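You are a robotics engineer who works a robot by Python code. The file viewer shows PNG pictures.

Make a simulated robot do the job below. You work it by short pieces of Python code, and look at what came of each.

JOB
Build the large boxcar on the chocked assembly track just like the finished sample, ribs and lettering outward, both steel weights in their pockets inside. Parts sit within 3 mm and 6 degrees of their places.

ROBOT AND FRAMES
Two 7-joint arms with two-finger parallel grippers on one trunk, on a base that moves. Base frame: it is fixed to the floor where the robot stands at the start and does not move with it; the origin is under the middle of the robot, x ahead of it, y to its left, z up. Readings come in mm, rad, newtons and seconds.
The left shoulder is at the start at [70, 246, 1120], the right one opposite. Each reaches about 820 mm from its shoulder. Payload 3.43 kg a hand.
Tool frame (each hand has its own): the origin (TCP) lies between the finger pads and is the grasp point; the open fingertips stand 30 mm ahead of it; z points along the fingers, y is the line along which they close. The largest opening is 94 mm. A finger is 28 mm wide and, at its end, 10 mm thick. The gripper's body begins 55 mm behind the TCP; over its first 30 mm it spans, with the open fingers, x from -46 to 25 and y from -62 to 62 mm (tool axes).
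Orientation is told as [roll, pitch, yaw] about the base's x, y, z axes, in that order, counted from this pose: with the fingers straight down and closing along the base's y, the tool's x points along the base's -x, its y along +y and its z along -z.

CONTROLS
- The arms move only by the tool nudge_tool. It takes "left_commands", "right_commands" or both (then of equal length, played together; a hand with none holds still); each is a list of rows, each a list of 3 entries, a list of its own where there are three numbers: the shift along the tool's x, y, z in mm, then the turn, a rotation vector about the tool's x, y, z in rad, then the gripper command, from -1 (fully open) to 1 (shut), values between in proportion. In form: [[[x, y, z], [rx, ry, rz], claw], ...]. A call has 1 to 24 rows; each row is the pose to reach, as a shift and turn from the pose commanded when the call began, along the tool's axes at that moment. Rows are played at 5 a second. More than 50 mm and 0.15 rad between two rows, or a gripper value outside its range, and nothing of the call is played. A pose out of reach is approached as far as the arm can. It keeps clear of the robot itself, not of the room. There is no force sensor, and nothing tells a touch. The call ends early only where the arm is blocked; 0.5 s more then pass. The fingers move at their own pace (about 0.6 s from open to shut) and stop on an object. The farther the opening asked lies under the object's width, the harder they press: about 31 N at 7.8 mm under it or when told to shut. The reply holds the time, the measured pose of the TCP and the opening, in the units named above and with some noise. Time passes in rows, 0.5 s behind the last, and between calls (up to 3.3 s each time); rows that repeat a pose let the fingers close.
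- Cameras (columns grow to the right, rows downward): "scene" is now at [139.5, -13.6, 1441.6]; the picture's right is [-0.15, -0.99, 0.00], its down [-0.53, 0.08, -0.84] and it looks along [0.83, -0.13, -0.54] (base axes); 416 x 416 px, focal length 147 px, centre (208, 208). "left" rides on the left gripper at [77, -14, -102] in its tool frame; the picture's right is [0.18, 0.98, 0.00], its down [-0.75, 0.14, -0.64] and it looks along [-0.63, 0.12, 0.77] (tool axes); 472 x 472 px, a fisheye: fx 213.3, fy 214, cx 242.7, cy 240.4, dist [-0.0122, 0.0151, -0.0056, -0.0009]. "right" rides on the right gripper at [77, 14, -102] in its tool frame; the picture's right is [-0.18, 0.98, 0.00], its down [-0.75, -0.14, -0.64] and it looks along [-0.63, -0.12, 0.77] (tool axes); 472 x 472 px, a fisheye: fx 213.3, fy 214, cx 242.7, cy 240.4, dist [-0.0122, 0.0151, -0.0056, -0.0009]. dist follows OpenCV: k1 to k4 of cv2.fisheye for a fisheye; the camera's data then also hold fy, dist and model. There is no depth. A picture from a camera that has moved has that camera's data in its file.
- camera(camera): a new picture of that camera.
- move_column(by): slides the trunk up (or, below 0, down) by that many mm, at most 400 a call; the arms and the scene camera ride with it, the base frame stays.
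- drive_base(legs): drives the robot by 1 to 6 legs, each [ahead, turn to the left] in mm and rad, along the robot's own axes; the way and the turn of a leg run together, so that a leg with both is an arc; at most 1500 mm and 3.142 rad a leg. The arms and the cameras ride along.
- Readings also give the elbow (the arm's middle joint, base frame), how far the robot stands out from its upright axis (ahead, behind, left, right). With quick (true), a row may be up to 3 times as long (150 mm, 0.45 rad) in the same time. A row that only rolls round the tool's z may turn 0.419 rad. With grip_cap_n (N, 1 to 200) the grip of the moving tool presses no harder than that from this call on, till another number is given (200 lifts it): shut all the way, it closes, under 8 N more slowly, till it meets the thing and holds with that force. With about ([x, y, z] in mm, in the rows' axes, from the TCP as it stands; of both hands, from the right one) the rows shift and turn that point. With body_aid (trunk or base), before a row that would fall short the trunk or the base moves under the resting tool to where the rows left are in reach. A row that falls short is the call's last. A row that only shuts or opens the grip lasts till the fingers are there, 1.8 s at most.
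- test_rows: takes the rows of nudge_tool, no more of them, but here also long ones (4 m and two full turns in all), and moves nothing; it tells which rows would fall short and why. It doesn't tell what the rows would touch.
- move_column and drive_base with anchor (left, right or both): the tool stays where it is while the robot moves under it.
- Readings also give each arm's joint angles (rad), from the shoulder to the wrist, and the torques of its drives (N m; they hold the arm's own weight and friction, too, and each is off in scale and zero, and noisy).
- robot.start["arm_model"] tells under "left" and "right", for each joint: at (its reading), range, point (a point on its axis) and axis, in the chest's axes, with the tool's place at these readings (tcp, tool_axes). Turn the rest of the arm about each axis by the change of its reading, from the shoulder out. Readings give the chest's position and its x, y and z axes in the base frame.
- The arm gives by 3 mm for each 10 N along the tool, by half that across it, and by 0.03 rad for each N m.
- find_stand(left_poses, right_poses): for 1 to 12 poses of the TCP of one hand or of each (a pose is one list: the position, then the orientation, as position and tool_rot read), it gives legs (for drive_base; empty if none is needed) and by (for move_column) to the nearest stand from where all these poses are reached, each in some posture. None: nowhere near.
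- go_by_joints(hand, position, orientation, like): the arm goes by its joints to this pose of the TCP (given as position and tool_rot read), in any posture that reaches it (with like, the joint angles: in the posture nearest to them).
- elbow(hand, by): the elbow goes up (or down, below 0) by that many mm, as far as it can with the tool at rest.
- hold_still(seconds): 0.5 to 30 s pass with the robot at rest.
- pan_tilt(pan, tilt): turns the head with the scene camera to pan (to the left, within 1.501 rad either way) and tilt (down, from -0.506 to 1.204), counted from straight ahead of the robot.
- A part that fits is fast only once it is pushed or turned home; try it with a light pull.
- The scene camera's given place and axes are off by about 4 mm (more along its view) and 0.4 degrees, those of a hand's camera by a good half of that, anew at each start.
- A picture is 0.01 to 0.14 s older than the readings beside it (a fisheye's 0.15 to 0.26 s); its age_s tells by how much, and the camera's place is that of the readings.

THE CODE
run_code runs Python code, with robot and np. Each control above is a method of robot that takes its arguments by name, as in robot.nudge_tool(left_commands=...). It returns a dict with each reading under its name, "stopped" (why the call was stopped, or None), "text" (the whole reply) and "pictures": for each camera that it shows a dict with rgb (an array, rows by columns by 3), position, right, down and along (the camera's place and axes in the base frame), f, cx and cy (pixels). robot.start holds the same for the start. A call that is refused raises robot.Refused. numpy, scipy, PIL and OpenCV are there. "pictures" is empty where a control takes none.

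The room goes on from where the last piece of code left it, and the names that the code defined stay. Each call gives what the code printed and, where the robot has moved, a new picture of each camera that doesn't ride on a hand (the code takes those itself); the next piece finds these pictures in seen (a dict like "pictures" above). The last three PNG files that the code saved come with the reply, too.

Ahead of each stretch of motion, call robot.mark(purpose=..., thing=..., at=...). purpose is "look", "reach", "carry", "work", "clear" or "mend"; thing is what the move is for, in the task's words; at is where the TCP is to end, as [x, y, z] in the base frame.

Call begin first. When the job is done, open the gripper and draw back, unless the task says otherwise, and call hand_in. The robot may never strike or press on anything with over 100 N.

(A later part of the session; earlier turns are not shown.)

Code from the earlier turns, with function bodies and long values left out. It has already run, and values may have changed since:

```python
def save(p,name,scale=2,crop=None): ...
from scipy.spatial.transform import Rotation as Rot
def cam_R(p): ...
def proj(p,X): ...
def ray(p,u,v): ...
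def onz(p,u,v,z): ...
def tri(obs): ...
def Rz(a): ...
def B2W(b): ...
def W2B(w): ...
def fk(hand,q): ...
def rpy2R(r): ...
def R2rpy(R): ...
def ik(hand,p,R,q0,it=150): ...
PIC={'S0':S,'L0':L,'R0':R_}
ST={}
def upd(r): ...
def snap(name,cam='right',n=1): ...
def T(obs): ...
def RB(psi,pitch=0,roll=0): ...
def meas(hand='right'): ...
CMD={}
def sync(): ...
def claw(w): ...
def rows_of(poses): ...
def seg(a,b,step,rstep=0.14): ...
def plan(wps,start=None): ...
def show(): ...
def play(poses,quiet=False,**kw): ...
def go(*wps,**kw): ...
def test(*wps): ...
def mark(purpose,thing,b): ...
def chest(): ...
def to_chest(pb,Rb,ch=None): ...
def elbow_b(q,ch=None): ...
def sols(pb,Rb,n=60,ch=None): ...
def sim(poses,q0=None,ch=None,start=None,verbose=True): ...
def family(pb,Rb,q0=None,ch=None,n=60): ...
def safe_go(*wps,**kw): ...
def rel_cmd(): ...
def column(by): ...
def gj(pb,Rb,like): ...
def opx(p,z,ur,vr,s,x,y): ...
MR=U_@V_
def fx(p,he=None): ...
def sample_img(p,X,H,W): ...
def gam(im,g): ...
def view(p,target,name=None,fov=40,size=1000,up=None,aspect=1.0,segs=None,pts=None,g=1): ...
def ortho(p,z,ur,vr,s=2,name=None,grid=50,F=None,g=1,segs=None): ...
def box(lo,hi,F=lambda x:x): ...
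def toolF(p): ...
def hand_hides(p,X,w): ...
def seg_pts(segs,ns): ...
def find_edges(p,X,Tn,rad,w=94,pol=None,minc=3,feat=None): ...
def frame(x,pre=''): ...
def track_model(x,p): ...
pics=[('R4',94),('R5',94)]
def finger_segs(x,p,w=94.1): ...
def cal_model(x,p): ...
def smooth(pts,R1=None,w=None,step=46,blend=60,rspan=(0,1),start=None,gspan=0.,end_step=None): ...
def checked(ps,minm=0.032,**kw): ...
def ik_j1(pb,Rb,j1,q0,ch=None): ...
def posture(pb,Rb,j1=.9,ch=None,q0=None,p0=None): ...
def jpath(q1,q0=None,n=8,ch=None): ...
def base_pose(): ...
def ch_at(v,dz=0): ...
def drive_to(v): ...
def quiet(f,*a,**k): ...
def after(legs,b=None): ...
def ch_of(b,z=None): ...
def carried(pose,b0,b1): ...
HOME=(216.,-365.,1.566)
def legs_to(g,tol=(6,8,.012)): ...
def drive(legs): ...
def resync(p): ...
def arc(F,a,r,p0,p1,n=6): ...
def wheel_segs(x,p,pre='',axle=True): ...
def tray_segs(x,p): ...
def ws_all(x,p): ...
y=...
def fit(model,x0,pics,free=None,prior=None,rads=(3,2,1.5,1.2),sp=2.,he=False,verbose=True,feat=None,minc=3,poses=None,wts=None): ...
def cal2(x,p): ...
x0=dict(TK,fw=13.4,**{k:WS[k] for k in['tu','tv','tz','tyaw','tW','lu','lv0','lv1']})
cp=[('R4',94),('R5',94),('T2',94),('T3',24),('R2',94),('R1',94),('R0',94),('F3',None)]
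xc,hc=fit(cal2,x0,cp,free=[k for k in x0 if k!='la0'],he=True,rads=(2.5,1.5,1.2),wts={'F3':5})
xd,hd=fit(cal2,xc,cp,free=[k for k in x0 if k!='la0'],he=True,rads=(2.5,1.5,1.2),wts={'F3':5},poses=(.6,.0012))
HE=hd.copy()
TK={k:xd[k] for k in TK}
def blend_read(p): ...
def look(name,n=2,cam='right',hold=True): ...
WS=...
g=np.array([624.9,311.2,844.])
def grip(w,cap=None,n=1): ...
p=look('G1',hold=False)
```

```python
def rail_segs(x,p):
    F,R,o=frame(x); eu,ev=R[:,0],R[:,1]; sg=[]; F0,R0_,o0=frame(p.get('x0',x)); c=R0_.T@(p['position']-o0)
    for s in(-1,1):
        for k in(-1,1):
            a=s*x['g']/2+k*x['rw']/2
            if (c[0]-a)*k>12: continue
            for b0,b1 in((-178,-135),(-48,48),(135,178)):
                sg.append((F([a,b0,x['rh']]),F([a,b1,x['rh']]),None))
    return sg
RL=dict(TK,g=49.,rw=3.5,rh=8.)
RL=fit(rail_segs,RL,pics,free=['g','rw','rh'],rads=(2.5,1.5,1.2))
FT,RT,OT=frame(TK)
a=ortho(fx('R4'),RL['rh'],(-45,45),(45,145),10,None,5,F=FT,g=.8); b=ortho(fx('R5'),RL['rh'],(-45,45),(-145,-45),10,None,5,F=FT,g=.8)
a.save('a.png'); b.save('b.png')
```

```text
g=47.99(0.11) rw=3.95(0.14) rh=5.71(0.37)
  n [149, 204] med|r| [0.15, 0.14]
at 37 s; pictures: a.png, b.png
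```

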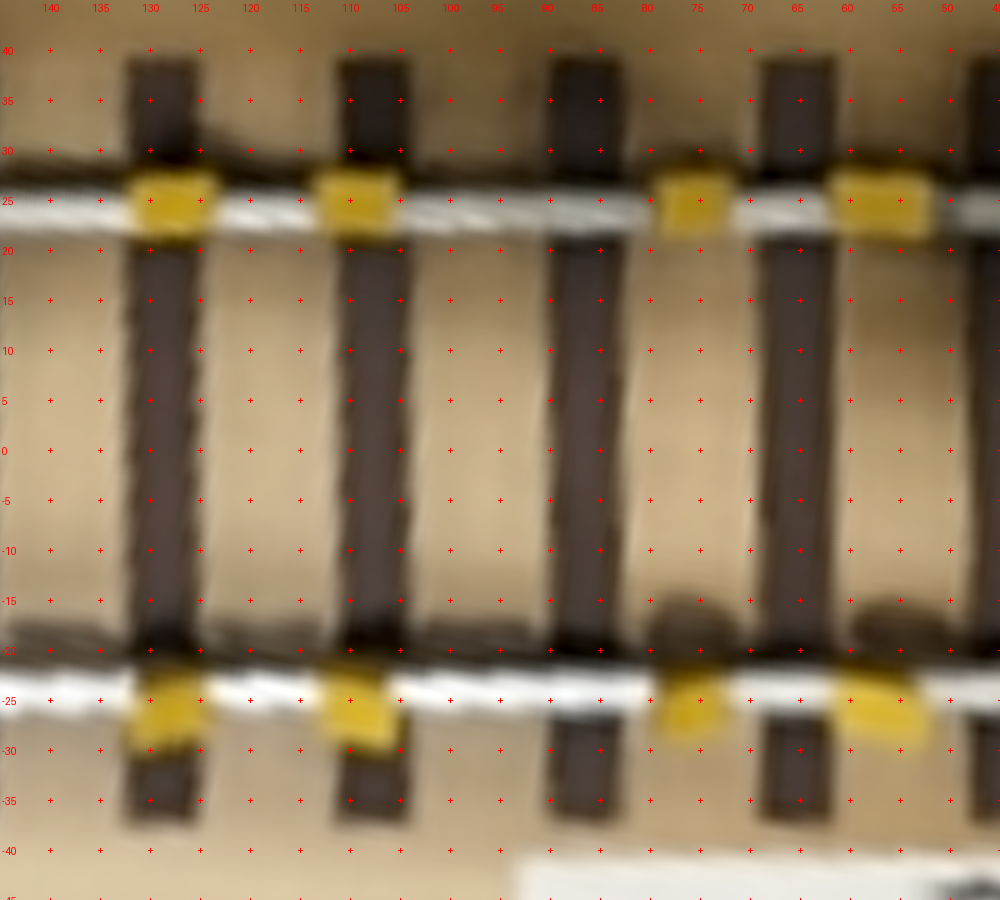

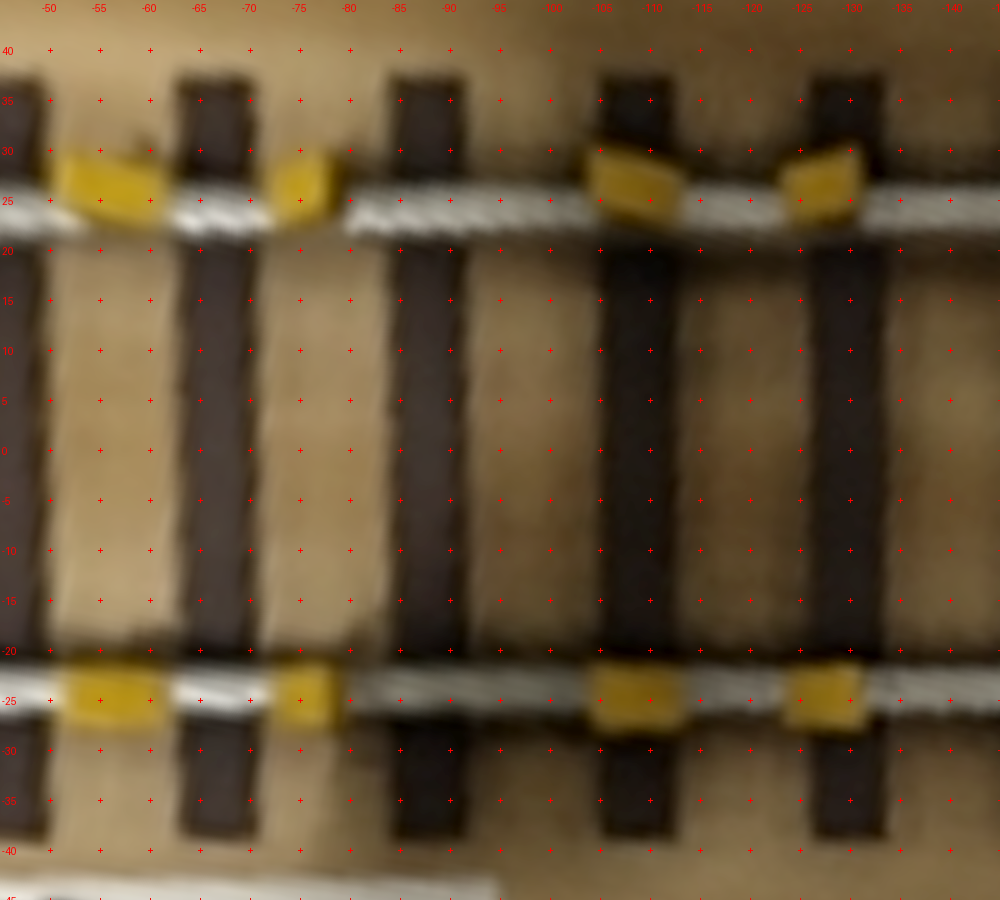

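```python
TY=TK['yaw']; WB=[-118.4,-66.9,66.9,118.4]; ZAX=19.0
def carry_home(pb,Rb,via,home=None,**kw):
    "arm to the pose that the drive home turns into (pb,Rb); then drive"
    home=home or HOME; c=carried((np.array(pb,float),Rb,0),home,base_pose())
    print('carry pose',c[0],R2rpy(c[1]))
    checked(smooth(list(via)+[c[0]],c[1],**kw))
    drive(legs_to(np.array(home)))
resync(fx('G1'))
tgt=FT([0,WB[0],ZAX])
mark('carry','wheelset 1',tgt+[0,0,23])
carry_home([tgt[0]-5,-560,925],RB(TY),[CMD['p']+[0,0,85]],rspan=(.15,1),blend=40)
p=look('P1a'); resync(p)
checked(smooth([tgt+[0,0,23+22]],RB(TY),end_step=12))
p=look('P1'); save(PIC['P1'],'a.png',2)
```

```text
carry pose [826.8  61.  925. ] [0.   0.   0.66]
t 39.6 tcp [825.43  58.74 924.2 ] err [-1.37 -2.26 -0.8 ] rot err(mrad) [-4.38 -0.89 -2.11] open 2.5 q [ 0.69  2.23  0.66  1.28  0.36 -0.91 -0.27] chest [ 178.53 -273.99 1222.7 ]
base [213.995, -365.974, 1.565] planned [214.257, -366.201, 1.566] legs [[-101.238, -0.748]] tcp [ 915.09 -563.19  924.4 ]
P1a tcp [ 914.82 -563.12  925.24] rpy [ -4.18   2.28 -88.06] off cmd [-1.92 -0.34  1.74] [-3.8   2.71 -2.21] blend [ 0.3  -0.26 -0.34] w 2.5
t 44.4 tcp [ 923.74 -591.93  879.5 ] err [-1.39 -0.9   0.18] rot err(mrad) [-5.98  0.52 -4.68] open 2.5 q [ 1.    2.15  0.39  1.06  0.37 -0.94 -0.28] chest [ 214.15 -366.25 1221.1 ]
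P1 tcp [ 923.72 -591.68  879.63] rpy [ -6.13   0.42 -87.63] off cmd [-1.42 -0.65  0.3 ] [-6.08  0.94 -3.3 ] blend [ 0.03 -0.26  0.47] w 2.5
at 45 s; pictures: scene, a.png
```

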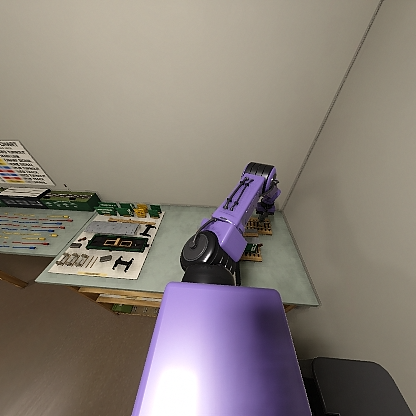

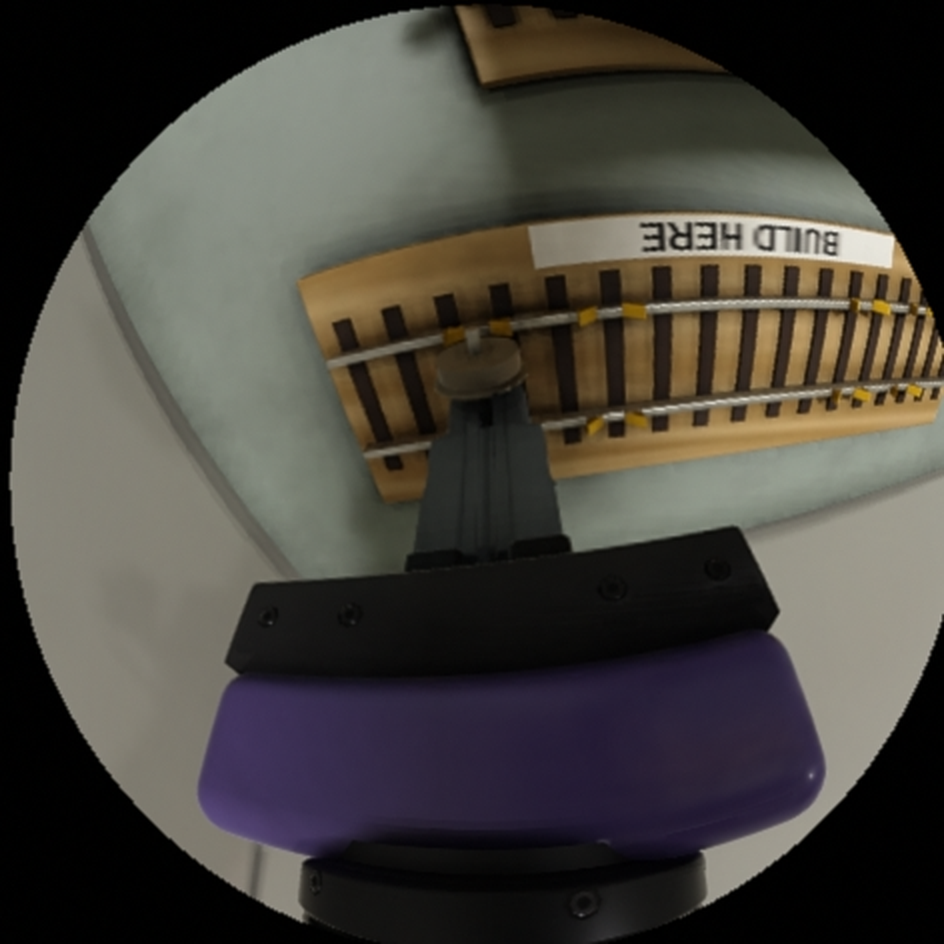

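```python
def track_full(x,p): return track_model(x,p)+rail_segs(x,p)
TK.update(g=48.,rw=3.95,rh=5.8)
def loc_track(nm,w,full=False):
    return fit(track_full,dict(TK,rx=0.,ry=0.),[(nm,w)],free=['u','v','z','yaw']+(['rx','ry'] if full else []),rads=(3,1.5,1.2))
for nm in('P1a','P1'): loc_track(nm,3); loc_track(nm,3,True)
def cal2(x,p):
    n=p['name']
    if n=='F3': return finger_segs(x,p)
    if n in('R4','R5') or n[0]=='P': return track_full(x,p)
    return tray_segs(x,p)
x0=dict(xd,g=48.,rw=3.95,rh=5.8)
cp=[('R4',94),('R5',94),('P1a',3),('P1',3),('T2',94),('T3',24),('R2',94),('R1',94),('R0',94),('F3',None)]
xe,he_=fit(cal2,x0,cp,free=[k for k in x0 if k!='la0'],he=True,rads=(2.5,1.5,1.2),wts={'F3':5},poses=(.5,.0012))
```

```text
u=933.62(0.08) v=-473.71(0.06) z=816.17(0.12) yaw=-0.0840(0.0008)
  n [715] med|r| [0.15]
u=933.62(0.08) v=-473.76(0.08) z=816.14(0.12) yaw=-0.0837(0.0009) rx=0.0012(0.0011) ry=0.0015(0.0038)
  n [723] med|r| [0.15]
u=934.08(0.07) v=-475.07(0.06) z=815.48(0.10) yaw=-0.0845(0.0009)
  n [578] med|r| [0.16]
u=934.10(0.08) v=-475.06(0.07) z=815.45(0.10) yaw=-0.0834(0.0010) rx=-0.0002(0.0011) ry=-0.0078(0.0040)
  n [595] med|r| [0.14]
u=934.59(0.31) v=-473.58(0.30) z=814.69(0.63) yaw=-0.0847(0.0013) pitch=21.67(0.06) tw=7.84(0.10) tl=78.61(0.27) th=1.71(0.18) la1=-43.19(0.13) lb0=-93.65(0.31) lb1=93.73(0.42) bw=122.08(0.36) bl=373.70(1.01) fw=13.39(0.16) tu=562.97(0.52) tv=495.75(0.80) tz=806.35(0.55) tyaw=-0.0130(0.0013) tW=448.39(0.83) lu=13.80(0.10) lv0=-298.60(0.79) lv1=-149.28(0.54) g=47.86(0.16) rw=3.94(0.14) rh=7.04(0.27)
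  n [770, 683, 722, 584, 278, 285, 182, 239, 182, 26] med|r| [0.13, 0.13, 0.12, 0.1, 0.06, 0.08, 0.15, 0.14, 0.14, 0.13]
  HE [-1.95 -2.7   1.54  1.97 -1.64 -1.24] tool shift [ 1.42 -1.72  2.92] sd [0.16 0.23 0.22 1.12 0.92 0.98]
[[-0.34  0.09  0.22  1.43  0.68  0.14]
 [-0.37 -0.97  0.32 -0.07  0.7  -0.33]
 [ 0.52 -0.02 -0.48 -0.69 -0.33 -0.03]
 [ 0.18  0.9  -0.06  0.53  0.37  0.14]
 [-0.14 -0.02 -0.11 -0.07  0.13  0.1 ]
 [ 0.46  0.11 -0.3   0.59 -0.31  0.61]
 [ 0.25 -0.47 -0.09 -1.08 -0.42 -0.99]
 [-0.91  0.26  0.1   0.77  1.93  1.12]
 [ 0.34  0.13  0.4   1.05 -1.31 -0.19]
 [ 0.    0.    0.    0.    0.   -0.  ]]
at 45 s; pictures: none, as the robot has not moved
```

```python
HE=he_.copy(); TK={k:xe[k] for k in TK}; FT,RT,OT=frame(TK); TY=TK['yaw']; WB=[-118.9,-67.2,67.2,118.9]; ZAX=TK['rh']+13
WG={k:WS[k] for k in('af','ao','rf','rt','ra')}
def held_wheel(x,p):
    F,R,o=frame(x); F0,R0_,o0=frame(p.get('x0',x)); c=R0_.T@(p['position']-o0); f0=np.arctan2(c[1],c[2]); s=np.sign(c[0])
    sg=arc(F,s*x['af'],x['rf'],f0-1.4,f0-.3,3)+arc(F,s*x['af'],x['rf'],f0+.3,f0+1.4,3)
    sg+=arc(F,s*x['ao'],x['rt'],f0+np.pi-1.3,f0+np.pi-.35,3)+arc(F,s*x['ao'],x['rt'],f0+np.pi+.35,f0+np.pi+1.3,3)
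    return sg
def wheel_in_hand(nm,xo,zo,name=None):
    p=fx(nm); c=toolF(p)([xo,0,zo]); x=dict(WG,u=c[0],v=c[1],z=c[2],yaw=R2rpy(p['Rt'])[2])
    x=fit(held_wheel,x,[(nm,None)],free=['u','v','z'],prior={'z':.3},sp=1,rads=(2,1.2,1))
    c=np.array([x['u'],x['v'],x['z']]); t=p['Rt'].T@(c-p['pt']); print('in tool',t)
    if name: view(p,c,name,35,800,up=[1,0,0],g=.6,segs=[s[:2] for s in held_wheel(x,p)])
    return t
for nm in('G1','P1a','P1'): th=wheel_in_hand(nm,1.2,23.8,'a.png')
tk=loc_track('P1',3)
```

```text
u=626.00(0.18) v=312.40(0.21) z=820.84(0.29)
  n [49] med|r| [0.31]
in tool [ 0.13  0.   23.72]
u=914.46(0.17) v=-564.03(0.23) z=901.51(0.29)
  n [53] med|r| [0.26]
in tool [ 0.23 -0.83 23.74]
u=923.72(0.17) v=-591.66(0.20) z=855.86(0.29)
  n [52] med|r| [0.25]
in tool [-0.01  0.16 23.77]
u=934.46(0.07) v=-474.61(0.06) z=814.75(0.10) yaw=-0.0845(0.0007)
  n [569] med|r| [0.1]
at 45 s; pictures: a.png
```

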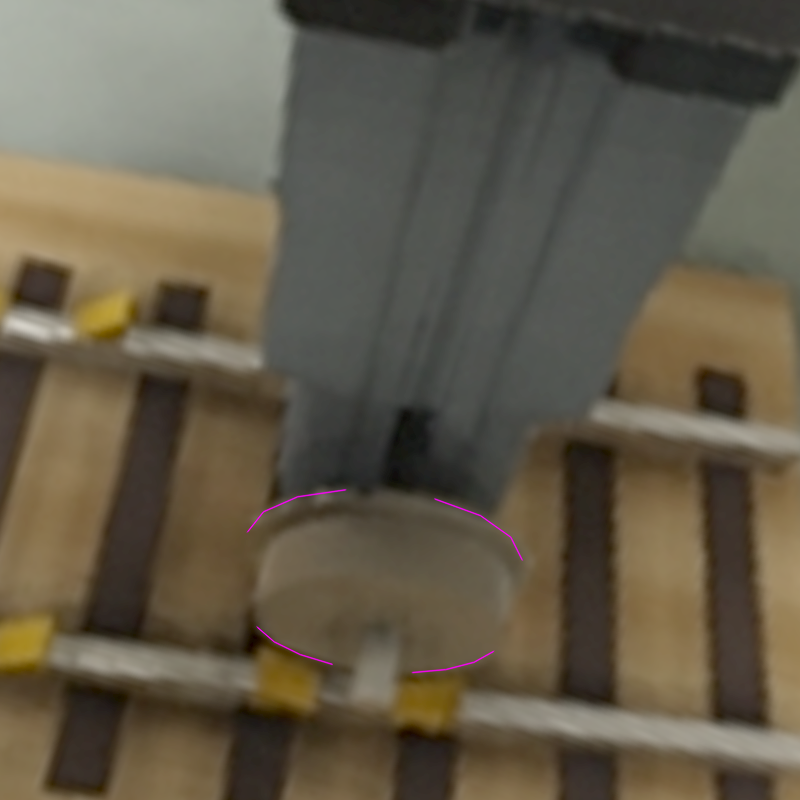

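```python
def shifted(model,keys):
    def m(x,p):
        d=np.array([x['du'],x['dv'],x['dz']]); q=dict(p,position=p['position']-np.array([p['x0'][k] for k in('du','dv','dz')]))
        return [(s[0]+d,s[1]+d)+tuple(s[2:]) for s in model(x,q)]
    return m
def ws_some(idx):
    def m(x,p):
        sg=tray_segs(x,p)
        for i in idx:
            y=dict(x,u=x['u%d'%i],v=x['v%d'%i],yaw=-.013); sg+=wheel_segs(y,dict(p,x0=y),axle=False)
        return sg
    return m
for nm,w,idx in(('T2',94,[0,1,2,3]),('T3',24,[0,1,2,3]),('G1',3,[1,2,3])):
    y=fit(shifted(ws_some(idx),None),dict(WS,du=0.,dv=0.,dz=0.),[(nm,w)],free=['du','dv','dz'],rads=(2.5,1.5,1.2))
p=fx('G1'); c=np.array([WS['u0']+y['du'],WS['v0']+y['dv'],WS['z']+y['dz']]); print(p['Rt'].T@(c-p['pt']))
```

```text
du=0.38(0.06) dv=-0.29(0.11) dz=0.07(0.14)
  n [453] med|r| [0.13]
du=-0.38(0.06) dv=-0.69(0.11) dz=0.30(0.12)
  n [444] med|r| [0.18]
du=0.47(0.05) dv=0.25(0.11) dz=0.51(0.11)
  n [402] med|r| [0.15]
[ 0.72 -0.91 23.27]
at 45 s; pictures: none, as the robot has not moved
```

```python
def wheel_target(tk,i,t):
    F,R,o=frame(tk); Rg=RB(tk['yaw']); return F([0,WB[i],ZAX])-Rg@np.array(t),Rg
th=[.4,0,23.4]
resync(fx('P1')); pg,Rg=wheel_target(tk,0,th)
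checked(smooth([pg+[0,0,4]],Rg,step=12))
p=look('P1b'); tk=loc_track('P1b',3); pg,Rg=wheel_target(tk,0,th); print('to go',pg-p['pt'],Rot.from_matrix(Rg@p['Rt'].T).as_rotvec()*1000)
view(p,p['pt']+[-20,0,-30],'a.png',40,900,up=[1,0,0],g=.7)
```

```text
t 45.7 tcp [ 926.91 -593.82  862.  ] err [ 2.09 -0.7  -0.19] rot err(mrad) [4.31 3.66 5.51] open 2.5 q [ 1.12  2.14  0.31  1.    0.36 -0.95 -0.28] chest [ 214.26 -366.33 1221.1 ]
P1b tcp [ 926.79 -592.92  862.52] rpy [  3.03   4.29 -79.15] off cmd [1.97 0.2  0.33] [3.37 4.03 5.37] blend [ 0.12 -0.9  -0.12] w 2.5
u=935.15(0.07) v=-474.46(0.06) z=814.32(0.09) yaw=-0.0849(0.0007)
  n [539] med|r| [0.1]
to go [-1.32 -0.04 -4.76] [-3.37 -4.03 -5.71]
at 46 s; pictures: scene, a.png
```

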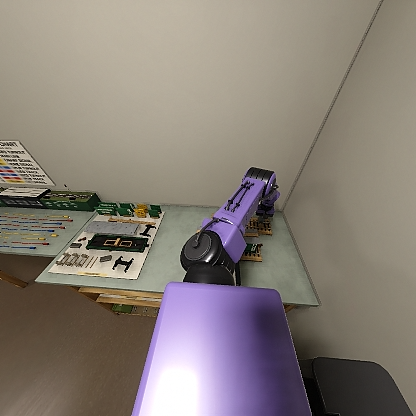

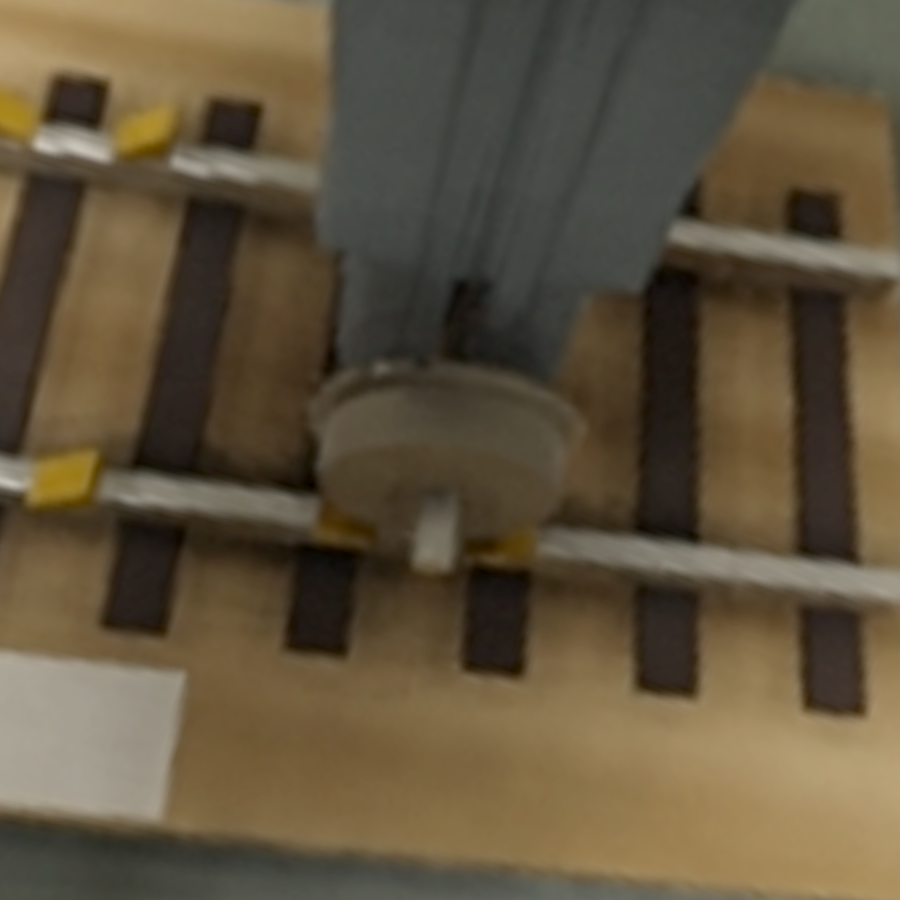

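```python
resync(fx('P1b')); Rh=Rot.from_rotvec(.6*Rot.from_matrix(Rg@CMD['R'].T).as_rotvec()).as_matrix()@CMD['R']
play([(pg+[0,0,2.5],Rh,1.),(pg+[0,0,0],Rh,1.)])
p=look('P1c'); tk=loc_track('P1c',3); pg,Rg=wheel_target(tk,0,th); print('to go',pg-p['pt'],Rot.from_matrix(Rg@p['Rt'].T).as_rotvec()*1000)
view(p,p['pt']+[-20,0,-30],'a.png',40,900,up=[1,0,0],g=.7)
print(ST['right_joint torques'])
```

```text
t 47.1 tcp [ 925.3  -592.17  857.7 ] err [-0.17  0.79 -0.05] rot err(mrad) [ 1.39 -4.85 -3.42] open 2.5 q [ 1.14  2.14  0.3   1.    0.36 -0.94 -0.29] chest [ 214.16 -366.35 1221.1 ]
P1c tcp [ 925.29 -592.3   857.51] rpy [  5.56  -2.64 -85.39] off cmd [-0.19  0.66 -0.24] [ 3.97 -4.71 -2.81] blend [0.12 0.15 0.79] w 2.5
u=934.27(0.07) v=-473.60(0.06) z=815.09(0.09) yaw=-0.0856(0.0007)
  n [526] med|r| [0.12]
to go [-0.79  0.2   1.01] [-5.31  3.11 -0.23]
[-8.32, 8.88, -0.28, -4.06, 0.09, -0.04, 0.03]
at 48 s; pictures: scene, a.png
```

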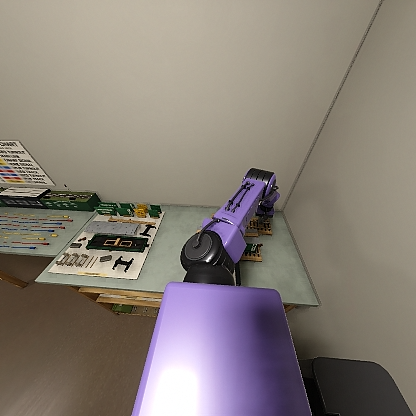

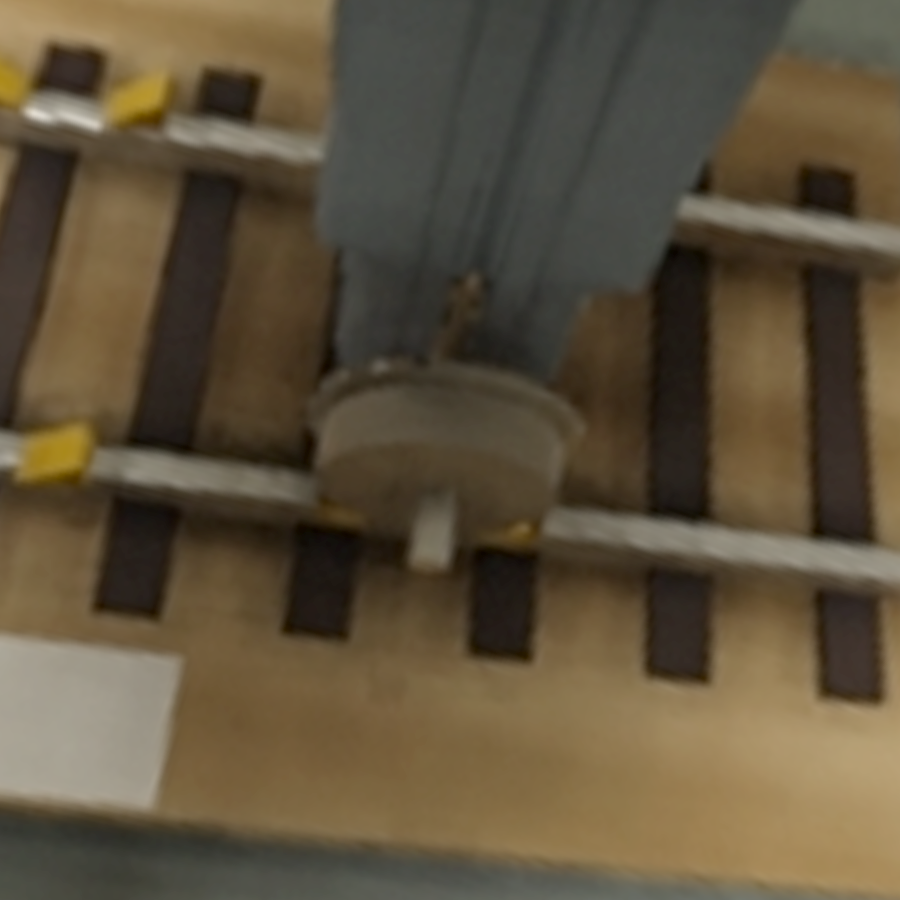

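```python
mark('clear','wheelset 1',CMD['p']+[0,0,50])
grip(22)
checked(smooth([CMD['p']+[0,0,22],CMD['p']+[0,35,55]],step=25,blend=10))
p=look('P1d'); tk=loc_track('P1d',22)
def check_wheel(nm,w,tk,i,name=None):
    F,R,o=frame(tk); c=F([0,WB[i],ZAX]); x=dict(WG,u=c[0],v=c[1],z=c[2],yaw=tk['yaw'],rx=0.,ry=0.)
    x=fit(lambda x,p:wheel_segs(x,p),x,[(nm,w)],free=['u','v','z','yaw','ry'],sp=1,rads=(2,1.2,1))
    print('wheel',i,'off',R.T@(np.array([x['u'],x['v'],x['z']])-c),'yaw off %.3f'%(x['yaw']-tk['yaw']))
    if name: view(fx(nm),c,name,35,900,up=[1,0,0],g=.6,segs=[s[:2] for s in wheel_segs(x,fx(nm))])
check_wheel('P1d',22,tk,0,'a.png')
```

```text
t 48.4 tcp [ 925.07 -592.01  858.2 ] err [-0.4   0.96  0.45] rot err(mrad) [ 1.39 -4.85 -3.42] open 21.6 q [ 1.13  2.14  0.3   1.    0.36 -0.93 -0.29] chest [ 214.15 -366.25 1221.1 ]
t 49.6 tcp [ 924.79 -557.65  911.8 ] err [-0.69  0.31 -0.95] rot err(mrad) [ 1.23 -6.84 -0.42] open 21.6 q [ 0.74  2.18  0.62  1.23  0.38 -0.92 -0.26] chest [ 213.97 -366.39 1221.1 ]
P1d tcp [ 926.12 -556.43  912.3 ] rpy [  4.13  -4.73 -83.97] off cmd [ 0.64  1.53 -0.45] [ 2.38 -6.67 -1.39] blend [-1.2  -0.79  0.1 ] w 21.6
u=934.85(0.07) v=-472.49(0.06) z=815.39(0.10) yaw=-0.0837(0.0006)
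  n [734] med|r| [0.11]
u=923.34(0.68) v=-590.58(0.63) z=838.34(2.18) yaw=-0.0865(0.0082) ry=0.0308(0.0149)
  n [96] med|r| [0.17]
wheel 0 off [-1.6   0.26  2.91] yaw off -0.003
at 50 s; pictures: scene, a.png
```

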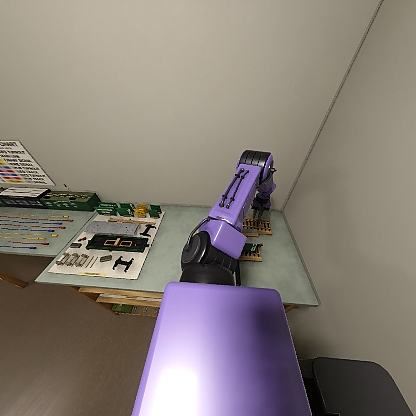

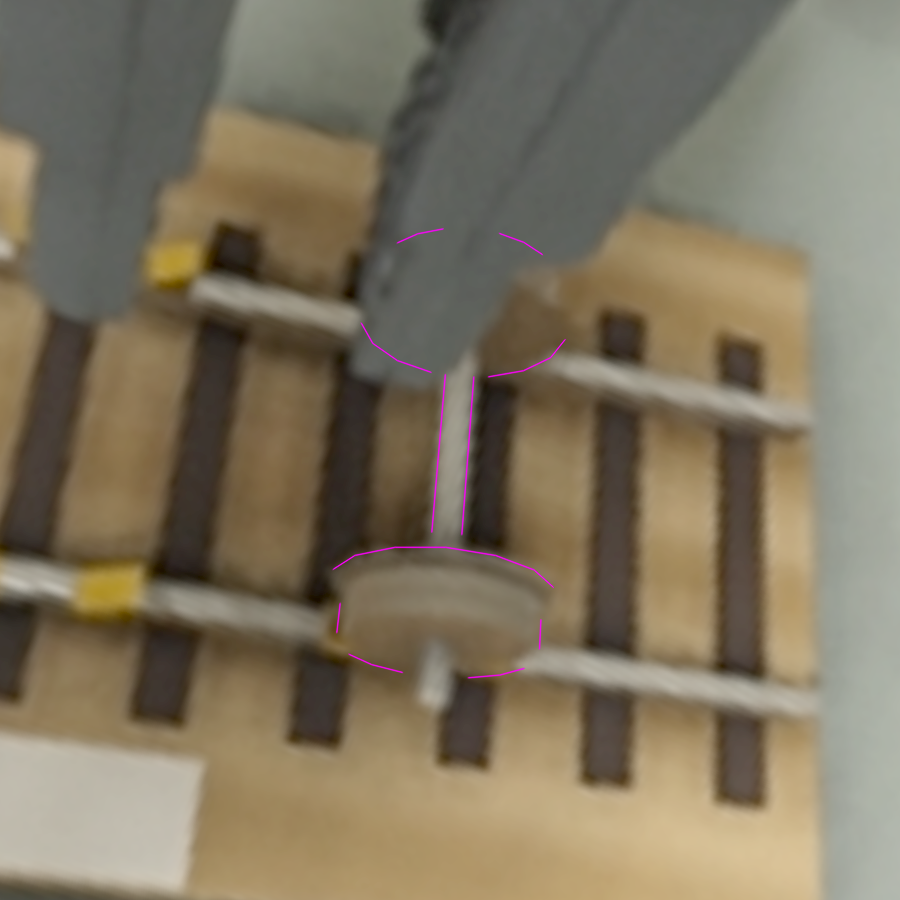

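```python
def pin(nm,w,model=None,X=None,verbose=True):
    "shift a picture's pose so that the track lies where the master fit has it"
    X=X or TK; y=fit(model or track_full,dict(X),[(nm,w)],free=['u','v','z','yaw'],rads=(3,1.5,1.2),verbose=verbose)
    p=PIC[nm]; Q=Rz(X['yaw']-y['yaw']); o1=np.array([y['u'],y['v'],y['z']]); o0=np.array([X['u'],X['v'],X['z']])
    p['position']=B2W(o0+Q@(W2B(p['position'])-o1))
    for k in('right','down','along'): p[k]=Q@p[k]
    return fx(nm)
pin('P1d',22,verbose=False)
def fetch_wheel(i,leg):
    c=np.array([WS['u%d'%i],WS['v%d'%i],WS['z']])
    mark('reach','wheelset %d'%(i+1),c+[0,0,23])
    drive([leg])
    checked(smooth([c+[25,-40,100],c+[0,0,52]],RB(-.013),w=22,rspan=(0,.8),end_step=15,blend=40))
    nm='W%d'%i; p=look(nm)
    y=fit(shifted(ws_some(range(i,4)),None),dict(WS,du=0.,dv=0.,dz=0.),[(nm,22)],free=['du','dv','dz'],rads=(3,1.5,1.2))
    c=c+[y['du'],y['dv'],y['dz']]; print('axle',c,'to go',c+[0,0,23]-p['pt'])
    view(p,c,'a.png',45,700,up=[1,0,0],g=.7,segs=[s[:2] for s in wheel_segs(dict(WG,u=c[0],v=c[1],z=c[2],yaw=-.013),p)])
    return c,p
c,p=fetch_wheel(1,[150,.75])
```

```text
base [163.965, -226.377, 2.311] planned [161.238, -229.609, 2.315] legs [[150.0, 0.75]] tcp [815.15 114.4  909.7 ]
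t 54.8 tcp [624.12 360.44 872.5 ] err [-1.51 -0.4  -0.28] rot err(mrad) [ 1.95 -3.03 -7.  ] open 21.6 q [-0.28  2.02  1.84  1.38  0.24 -0.72  1.02] chest [ 161.22 -228.68 1221.4 ]
W1 tcp [624.63 360.84 872.59] rpy [  4.55  -4.53 -17.21] off cmd [-1.   -0.   -0.18] [ 4.48 -4.6  -4.2 ] blend [-0.29 -0.46  0.21] w 21.6
du=0.08(0.06) dv=-0.70(0.10) dz=-0.29(0.13)
  n [402] med|r| [0.12]
axle [625.71 360.14 820.49] to go [  1.08  -0.7  -29.1 ]
at 55 s; pictures: scene, a.png
```

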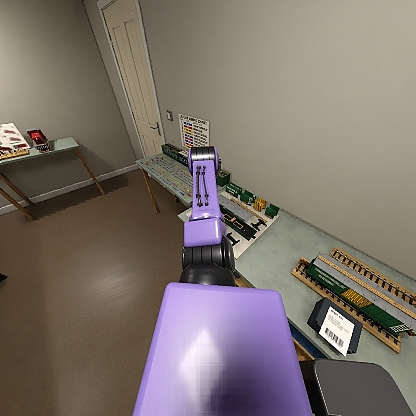

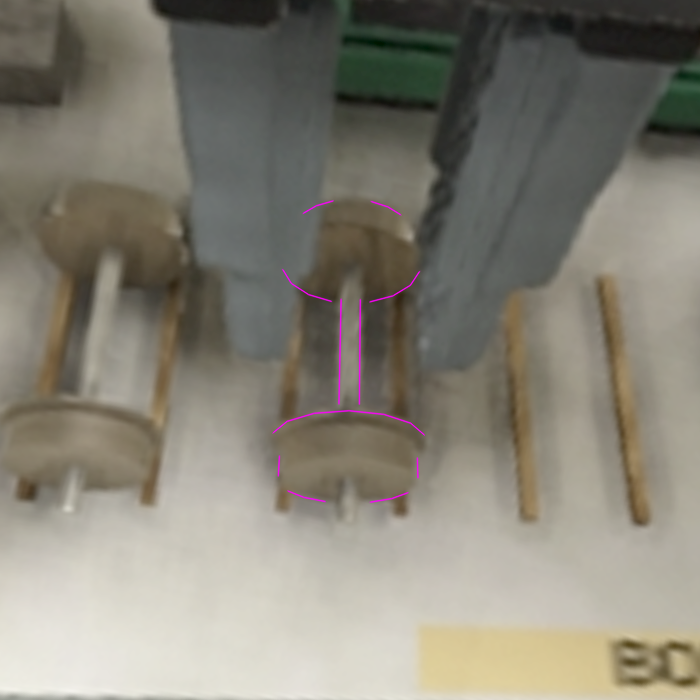

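```python
def halfsync(p,k=.6):
    CMD['p']=CMD['p']+k*(p['pt']-CMD['p']); CMD['R']=Rot.from_rotvec(.4*Rot.from_matrix(p['Rt']@CMD['R'].T).as_rotvec()).as_matrix()@CMD['R']
def take_wheel(i,c,p):
    halfsync(p); g=c+[0,0,23]
    ps=smooth([g],RB(-.013),step=20,end_step=8); checked(ps+[(g,RB(-.013),1.)]*3)
    nm='G%d'%(i+1); p=look(nm,hold=False)
    y=fit(shifted(ws_some(range(i+1,4)),None),dict(WS,du=0.,dv=0.,dz=0.),[(nm,3)],free=['du','dv','dz'],rads=(2.5,1.5,1.2),verbose=False)
    t=p['Rt'].T@(np.array([WS['u%d'%i]+y['du'],WS['v%d'%i]+y['dv'],WS['z']+y['dz']])-p['pt']); t2=wheel_in_hand(nm,t[0],t[2]); print('by tray',t)
    assert 1<p['w']<5
    return np.array([(t[0]+t2[0]+.35)/2,0,t[2]])
def bring_wheel(i,th,vh):
    pg,Rg=wheel_target(TK,i,th); mark('carry','wheelset %d'%(i+1),pg)
    carry_home([FT([0,vh,0])[0]-5,FT([0,vh,0])[1],915],RB(TY),[CMD['p']+[0,0,80]],rspan=(.15,1),blend=40)
    checked(smooth([pg+[0,0,30],pg+[0,0,6]],Rg,end_step=8,blend=15))
    nm='P%d'%(i+1); look(nm); p=pin(nm,3); print('to go',pg-p['pt'],Rot.from_matrix(Rg@p['Rt'].T).as_rotvec()*1000)
    view(p,p['pt']+[-10,-25,-30],'a.png',55,1000,up=[1,0,0],g=.7,aspect=.8)
    return pg,Rg,p
th=take_wheel(1,c,p); print(th)
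pg,Rg,p=bring_wheel(1,th,-55)
```

```text
t 57.1 tcp [624.29 360.06 843.8 ] err [-1.42 -0.08  0.31] rot err(mrad) [ 1.93 -4.03 -7.  ] open 2.7 q [-0.3   1.94  1.88  1.33  0.19 -0.68  1.03] chest [ 161.22 -228.68 1221.3 ]
G2 tcp [624.2  360.59 844.24] rpy [  3.29  -4.19 -16.07] off cmd [-1.51  0.45  0.75] [ 3.23 -4.23 -3.06] blend [ 0.09 -0.53  0.16] w 2.7
u=625.76(0.17) v=360.34(0.18) z=821.22(0.28)
  n [52] med|r| [0.19]
in tool [-1.46 -0.31 23.02]
by tray [-1.    0.28 23.09]
[-1.06  0.   23.09]
carry pose [793.08 131.93 915.  ] [0.   0.   0.66]
t 59.3 tcp [792.07 130.39 913.3 ] err [-1.01 -1.54 -1.7 ] rot err(mrad) [ 5.79  0.69 -1.43] open 2.7 q [ 0.65  2.21  0.75  1.33  0.31 -0.85 -0.21] chest [ 162.43 -227.46 1220.3 ]
base [216.261, -365.581, 1.567] planned [215.555, -365.305, 1.566] legs [[-151.205, -0.745]] tcp [ 921.74 -527.83  913.2 ]
t 63.3 tcp [ 925.54 -540.36  864.2 ] err [-2.31  0.08  0.38] rot err(mrad) [-2.51 -5.81 -2.33] open 2.7 q [ 0.87  2.11  0.55  1.21  0.33 -0.82 -0.25] chest [ 214.79 -364.72 1222.  ]
P2 tcp [ 924.85 -539.49  864.58] rpy [ -1.42  -4.39 -87.45] off cmd [-3.    0.96  0.76] [-1.8  -4.25 -2.78] blend [ 0.72 -0.46  0.22] w 2.7
u=934.30(0.06) v=-473.51(0.05) z=814.90(0.08) yaw=-0.0850(0.0006)
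  n [688] med|r| [0.12]
to go [ 2.69 -0.89 -6.55] [1.8  4.25 2.45]
at 64 s; pictures: scene, a.png
```

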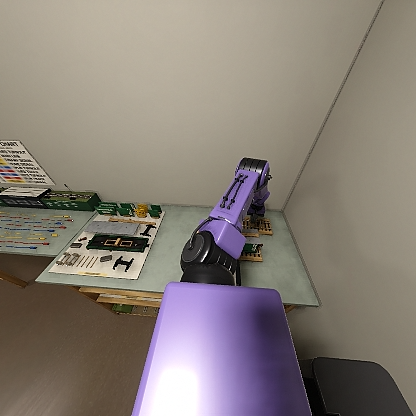

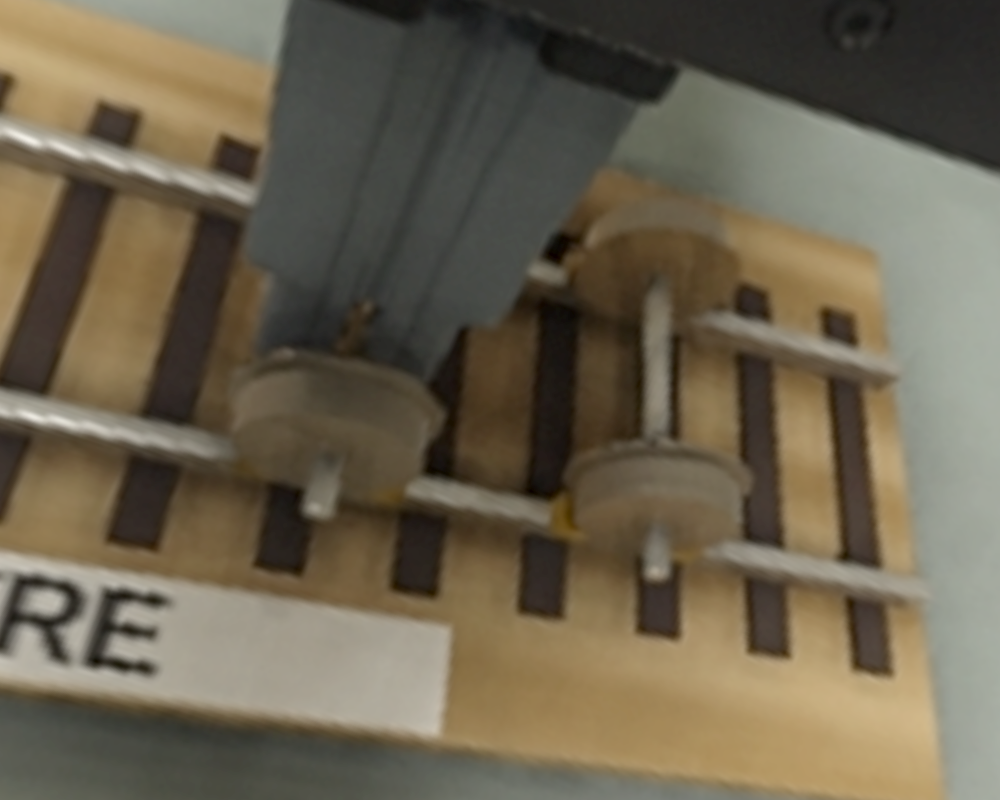

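```python
def check_wheel(pcs,i,name=None):
    c=FT([0,WB[i],ZAX]); x=dict(WG,u=c[0],v=c[1],z=c[2],yaw=TY,rx=0.,ry=0.)
    x=fit(lambda x,p:wheel_segs(x,p),x,pcs,free=['u','v','z','yaw','ry'],sp=1,rads=(2,1.2,1))
    print('wheel',i,'off',RT.T@(np.array([x['u'],x['v'],x['z']])-c),'yaw off %.3f'%(x['yaw']-TY))
    if name: view(fx(pcs[-1][0]),c,name,35,800,up=[1,0,0],g=.6,segs=[s[:2] for s in wheel_segs(x,fx(pcs[-1][0]))])
check_wheel([('P1d',22),('P2',3)],0,'b.png')
def settle_wheel(i,pg,Rg,p):
    halfsync(p,.85)
    play([(pg+[0,0,3.5],Rg,1.),(pg+[0,0,2.],Rg,1.),(pg+[0,0,0],Rg,1.)])
    nm='P%dc'%(i+1); look(nm); p=pin(nm,3); print('to go',pg-p['pt'],Rot.from_matrix(Rg@p['Rt'].T).as_rotvec()*1000)
    view(p,p['pt']+[-10,-25,-30],'a.png',55,1000,up=[1,0,0],g=.7,aspect=.8)
    return p
p=settle_wheel(1,pg,Rg,p)
```

```text
u=924.29(0.26) v=-592.44(0.25) z=835.25(0.50) yaw=-0.0897(0.0047) ry=0.0152(0.0064)
  n [93, 114] med|r| [0.22, 0.16]
wheel 0 off [-0.21 -0.41  0.52] yaw off -0.005
t 64.8 tcp [ 927.15 -540.29  856.9 ] err [-0.7   0.16 -0.92] rot err(mrad) [-2.34 -3.81 -2.33] open 2.7 q [ 0.92  2.09  0.5   1.17  0.34 -0.82 -0.25] chest [ 214.68 -364.64 1222.  ]
P2c tcp [ 927.38 -540.2   858.05] rpy [ -2.47  -3.58 -85.78] off cmd [-0.47  0.25  0.24] [-2.76 -3.36 -1.12] blend [-0.3  -0.3  -0.65] w 2.7
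u=934.46(0.06) v=-472.46(0.05) z=815.03(0.07) yaw=-0.0828(0.0006)
  n [666] med|r| [0.12]
to go [0.47 0.85 0.11] [2.76 3.36 2.96]
at 65 s; pictures: scene, b.png, a.png
```

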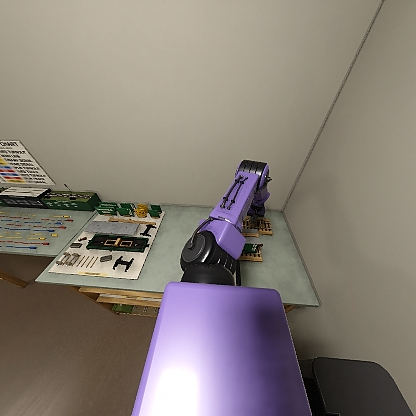

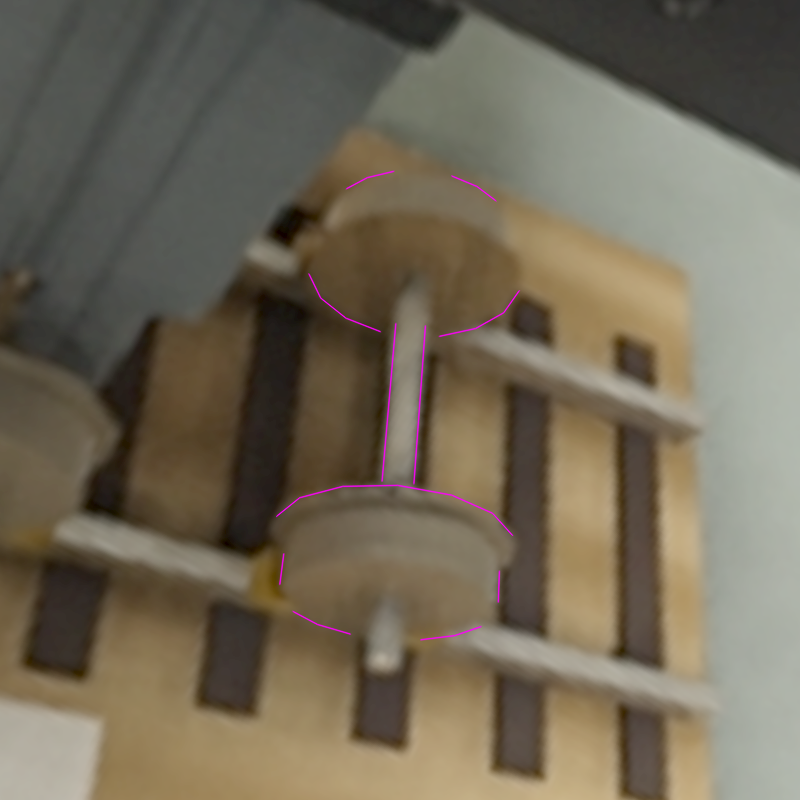

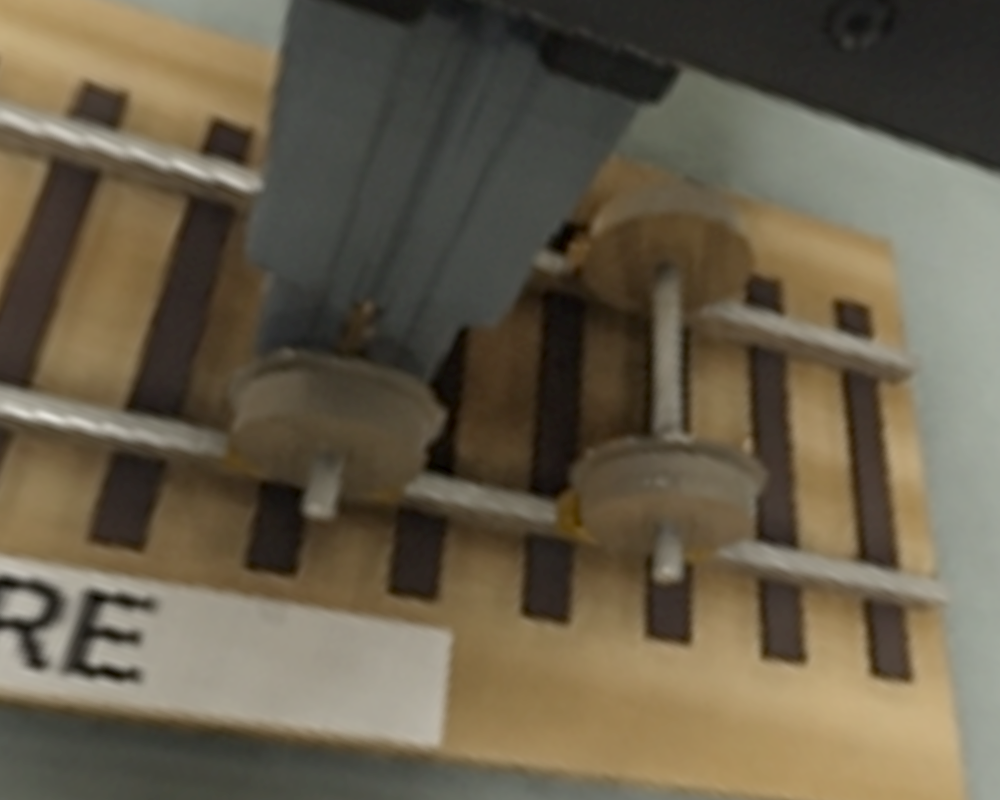

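```python
def leave_wheel(i):
    mark('clear','wheelset %d'%(i+1),CMD['p']+[0,45,55])
    p0=CMD['p'].copy(); st=(p0,CMD['R'],claw(22))
    checked([st]*2+smooth([p0+[0,0,28],p0+[0,45,55]],step=25,blend=10,start=st))
    nm='P%dd'%(i+1); look(nm); p=pin(nm,22)
    return nm
nm=leave_wheel(1)
check_wheel([(nm,22)],1,'b.png'); check_wheel([('P1d',22),('P2',3),('P2c',3),(nm,22)],0)
```

```text
t 67.3 tcp [ 928.3  -496.04  911.8 ] err [ 0.44 -0.59 -1.02] rot err(mrad) [-4.5  -5.63 -2.34] open 21.8 q [ 0.56  2.19  0.86  1.38  0.29 -0.81 -0.15] chest [ 214.45 -364.48 1222.  ]
P2d tcp [ 928.51 -494.94  912.03] rpy [ -1.31  -4.34 -85.87] off cmd [ 0.65  0.5  -0.79] [-1.68 -4.21 -1.2 ] blend [-0.06 -0.77  0.27] w 21.8
u=934.59(0.06) v=-472.00(0.05) z=815.78(0.10) yaw=-0.0833(0.0006)
  n [760] med|r| [0.11]
u=929.39(0.71) v=-542.32(0.72) z=831.75(2.04) yaw=-0.0817(0.0073) ry=0.0274(0.0122)
  n [109] med|r| [0.17]
wheel 1 off [ 0.63 -1.74 -2.98] yaw off 0.003
u=924.54(0.18) v=-592.69(0.20) z=834.80(0.35) yaw=-0.0906(0.0030) ry=0.0106(0.0040)
  n [95, 116, 125, 140] med|r| [0.26, 0.19, 0.17, 0.25]
wheel 0 off [ 0.06 -0.64  0.08] yaw off -0.006
at 68 s; pictures: scene, b.png
```

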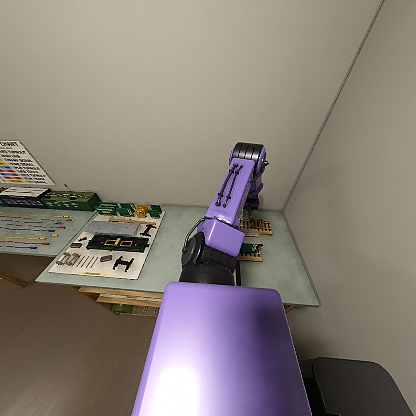

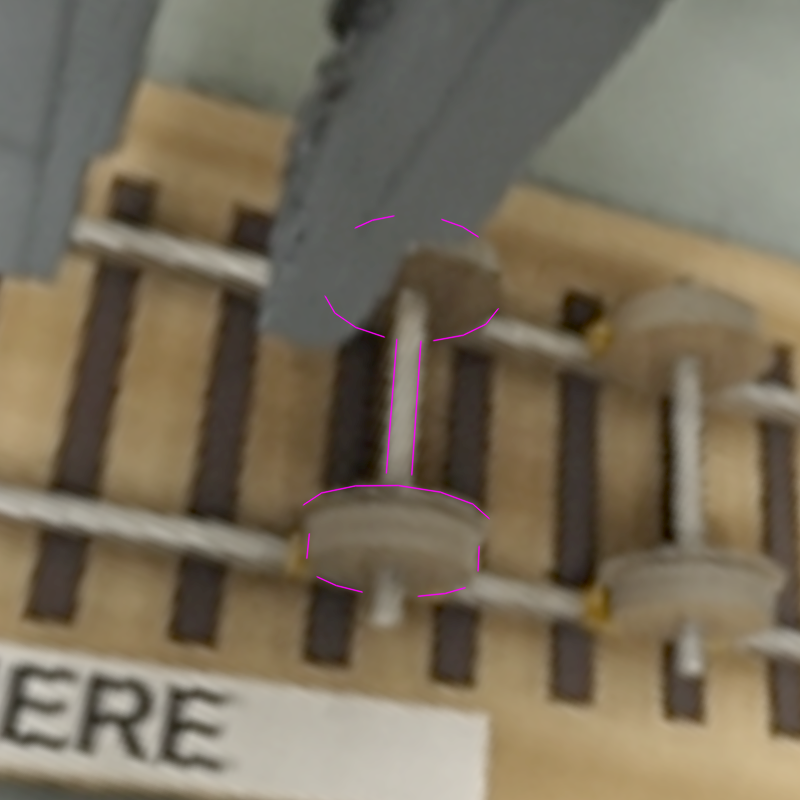

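```python
c,p=fetch_wheel(2,[200,.75])
assert np.abs(c-[WS['u2'],WS['v2'],WS['z']]).max()<3
th=take_wheel(2,c,p); print(th)
pg,Rg,p=bring_wheel(2,th,70)
```

```text
base [143.632, -176.522, 2.307] planned [143.797, -182.374, 2.316] legs [[200.0, 0.75]] tcp [757.92 207.18 910.5 ]
t 72.7 tcp [628.68 409.54 872.6 ] err [ 2.36 -1.33 -0.18] rot err(mrad) [-1.06 -3.99 -3.  ] open 21.8 q [-0.19  1.98  1.78  1.3   0.2  -0.77  1.04] chest [ 143.85 -177.8  1222.2 ]
W2 tcp [628.74 409.47 872.24] rpy [  0.93  -2.46 -16.55] off cmd [ 2.41 -1.41 -0.54] [ 0.9  -2.48 -3.55] blend [-0.14 -0.04  0.96] w 21.8
du=0.03(0.07) dv=-0.75(0.10) dz=0.32(0.18)
  n [309] med|r| [0.14]
axle [626.35 410.13 821.1 ] to go [ -2.38   0.66 -28.14]
t 74.9 tcp [625.65 410.64 842.8 ] err [-0.7   0.51 -1.3 ] rot err(mrad) [-2.03 -1.97 -3.  ] open 2.6 q [-0.21  1.89  1.82  1.24  0.15 -0.74  1.05] chest [ 143.67 -177.94 1222.2 ]
G3 tcp [626.03 410.58 843.82] rpy [ -1.14  -4.23 -15.85] off cmd [-0.32  0.45 -0.28] [-1.2  -4.21 -2.85] blend [-0.39  0.06 -0.42] w 2.6
u=626.73(0.18) v=410.81(0.18) z=821.13(0.29)
  n [46] med|r| [0.24]
in tool [-0.6   0.27 22.7 ]
by tray [-0.37 -0.12 22.73]
[-0.31  0.   22.73]
carry pose [700.61 279.26 915.  ] [0.   0.   0.66]
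t 76.7 tcp [701.4  278.96 913.1 ] err [ 0.8 -0.3 -1.9] rot err(mrad) [ 3.67 -4.75  2.39] open 2.6 q [ 0.35  2.19  1.18  1.5   0.16 -0.74  0.07] chest [ 143.44 -177.77 1221.8 ]
base [216.471, -365.037, 1.577] planned [215.386, -365.418, 1.566] legs [[-205.641, -0.741]] tcp [ 936.71 -396.63  913.3 ]
t 80.9 tcp [ 938.65 -407.26  860.9 ] err [-1.31 -0.66 -2.55] rot err(mrad) [-0.34 -3.99 -2.33] open 2.6 q [ 0.47  2.05  1.04  1.4   0.2  -0.69  0.02] chest [ 216.85 -365.48 1219.1 ]
P3 tcp [ 938.95 -405.95  861.67] rpy [ -0.2   -0.54 -89.03] off cmd [-1.01  0.64 -1.78] [-0.25 -0.52 -4.36] blend [-0.04 -1.06 -0.17] w 2.6
u=934.16(0.06) v=-470.64(0.05) z=813.55(0.08) yaw=-0.0847(0.0005)
  n [703] med|r| [0.13]
to go [ 0.58  2.3  -5.36] [0.25 0.52 4.36]
at 81 s; pictures: scene, a.png
```

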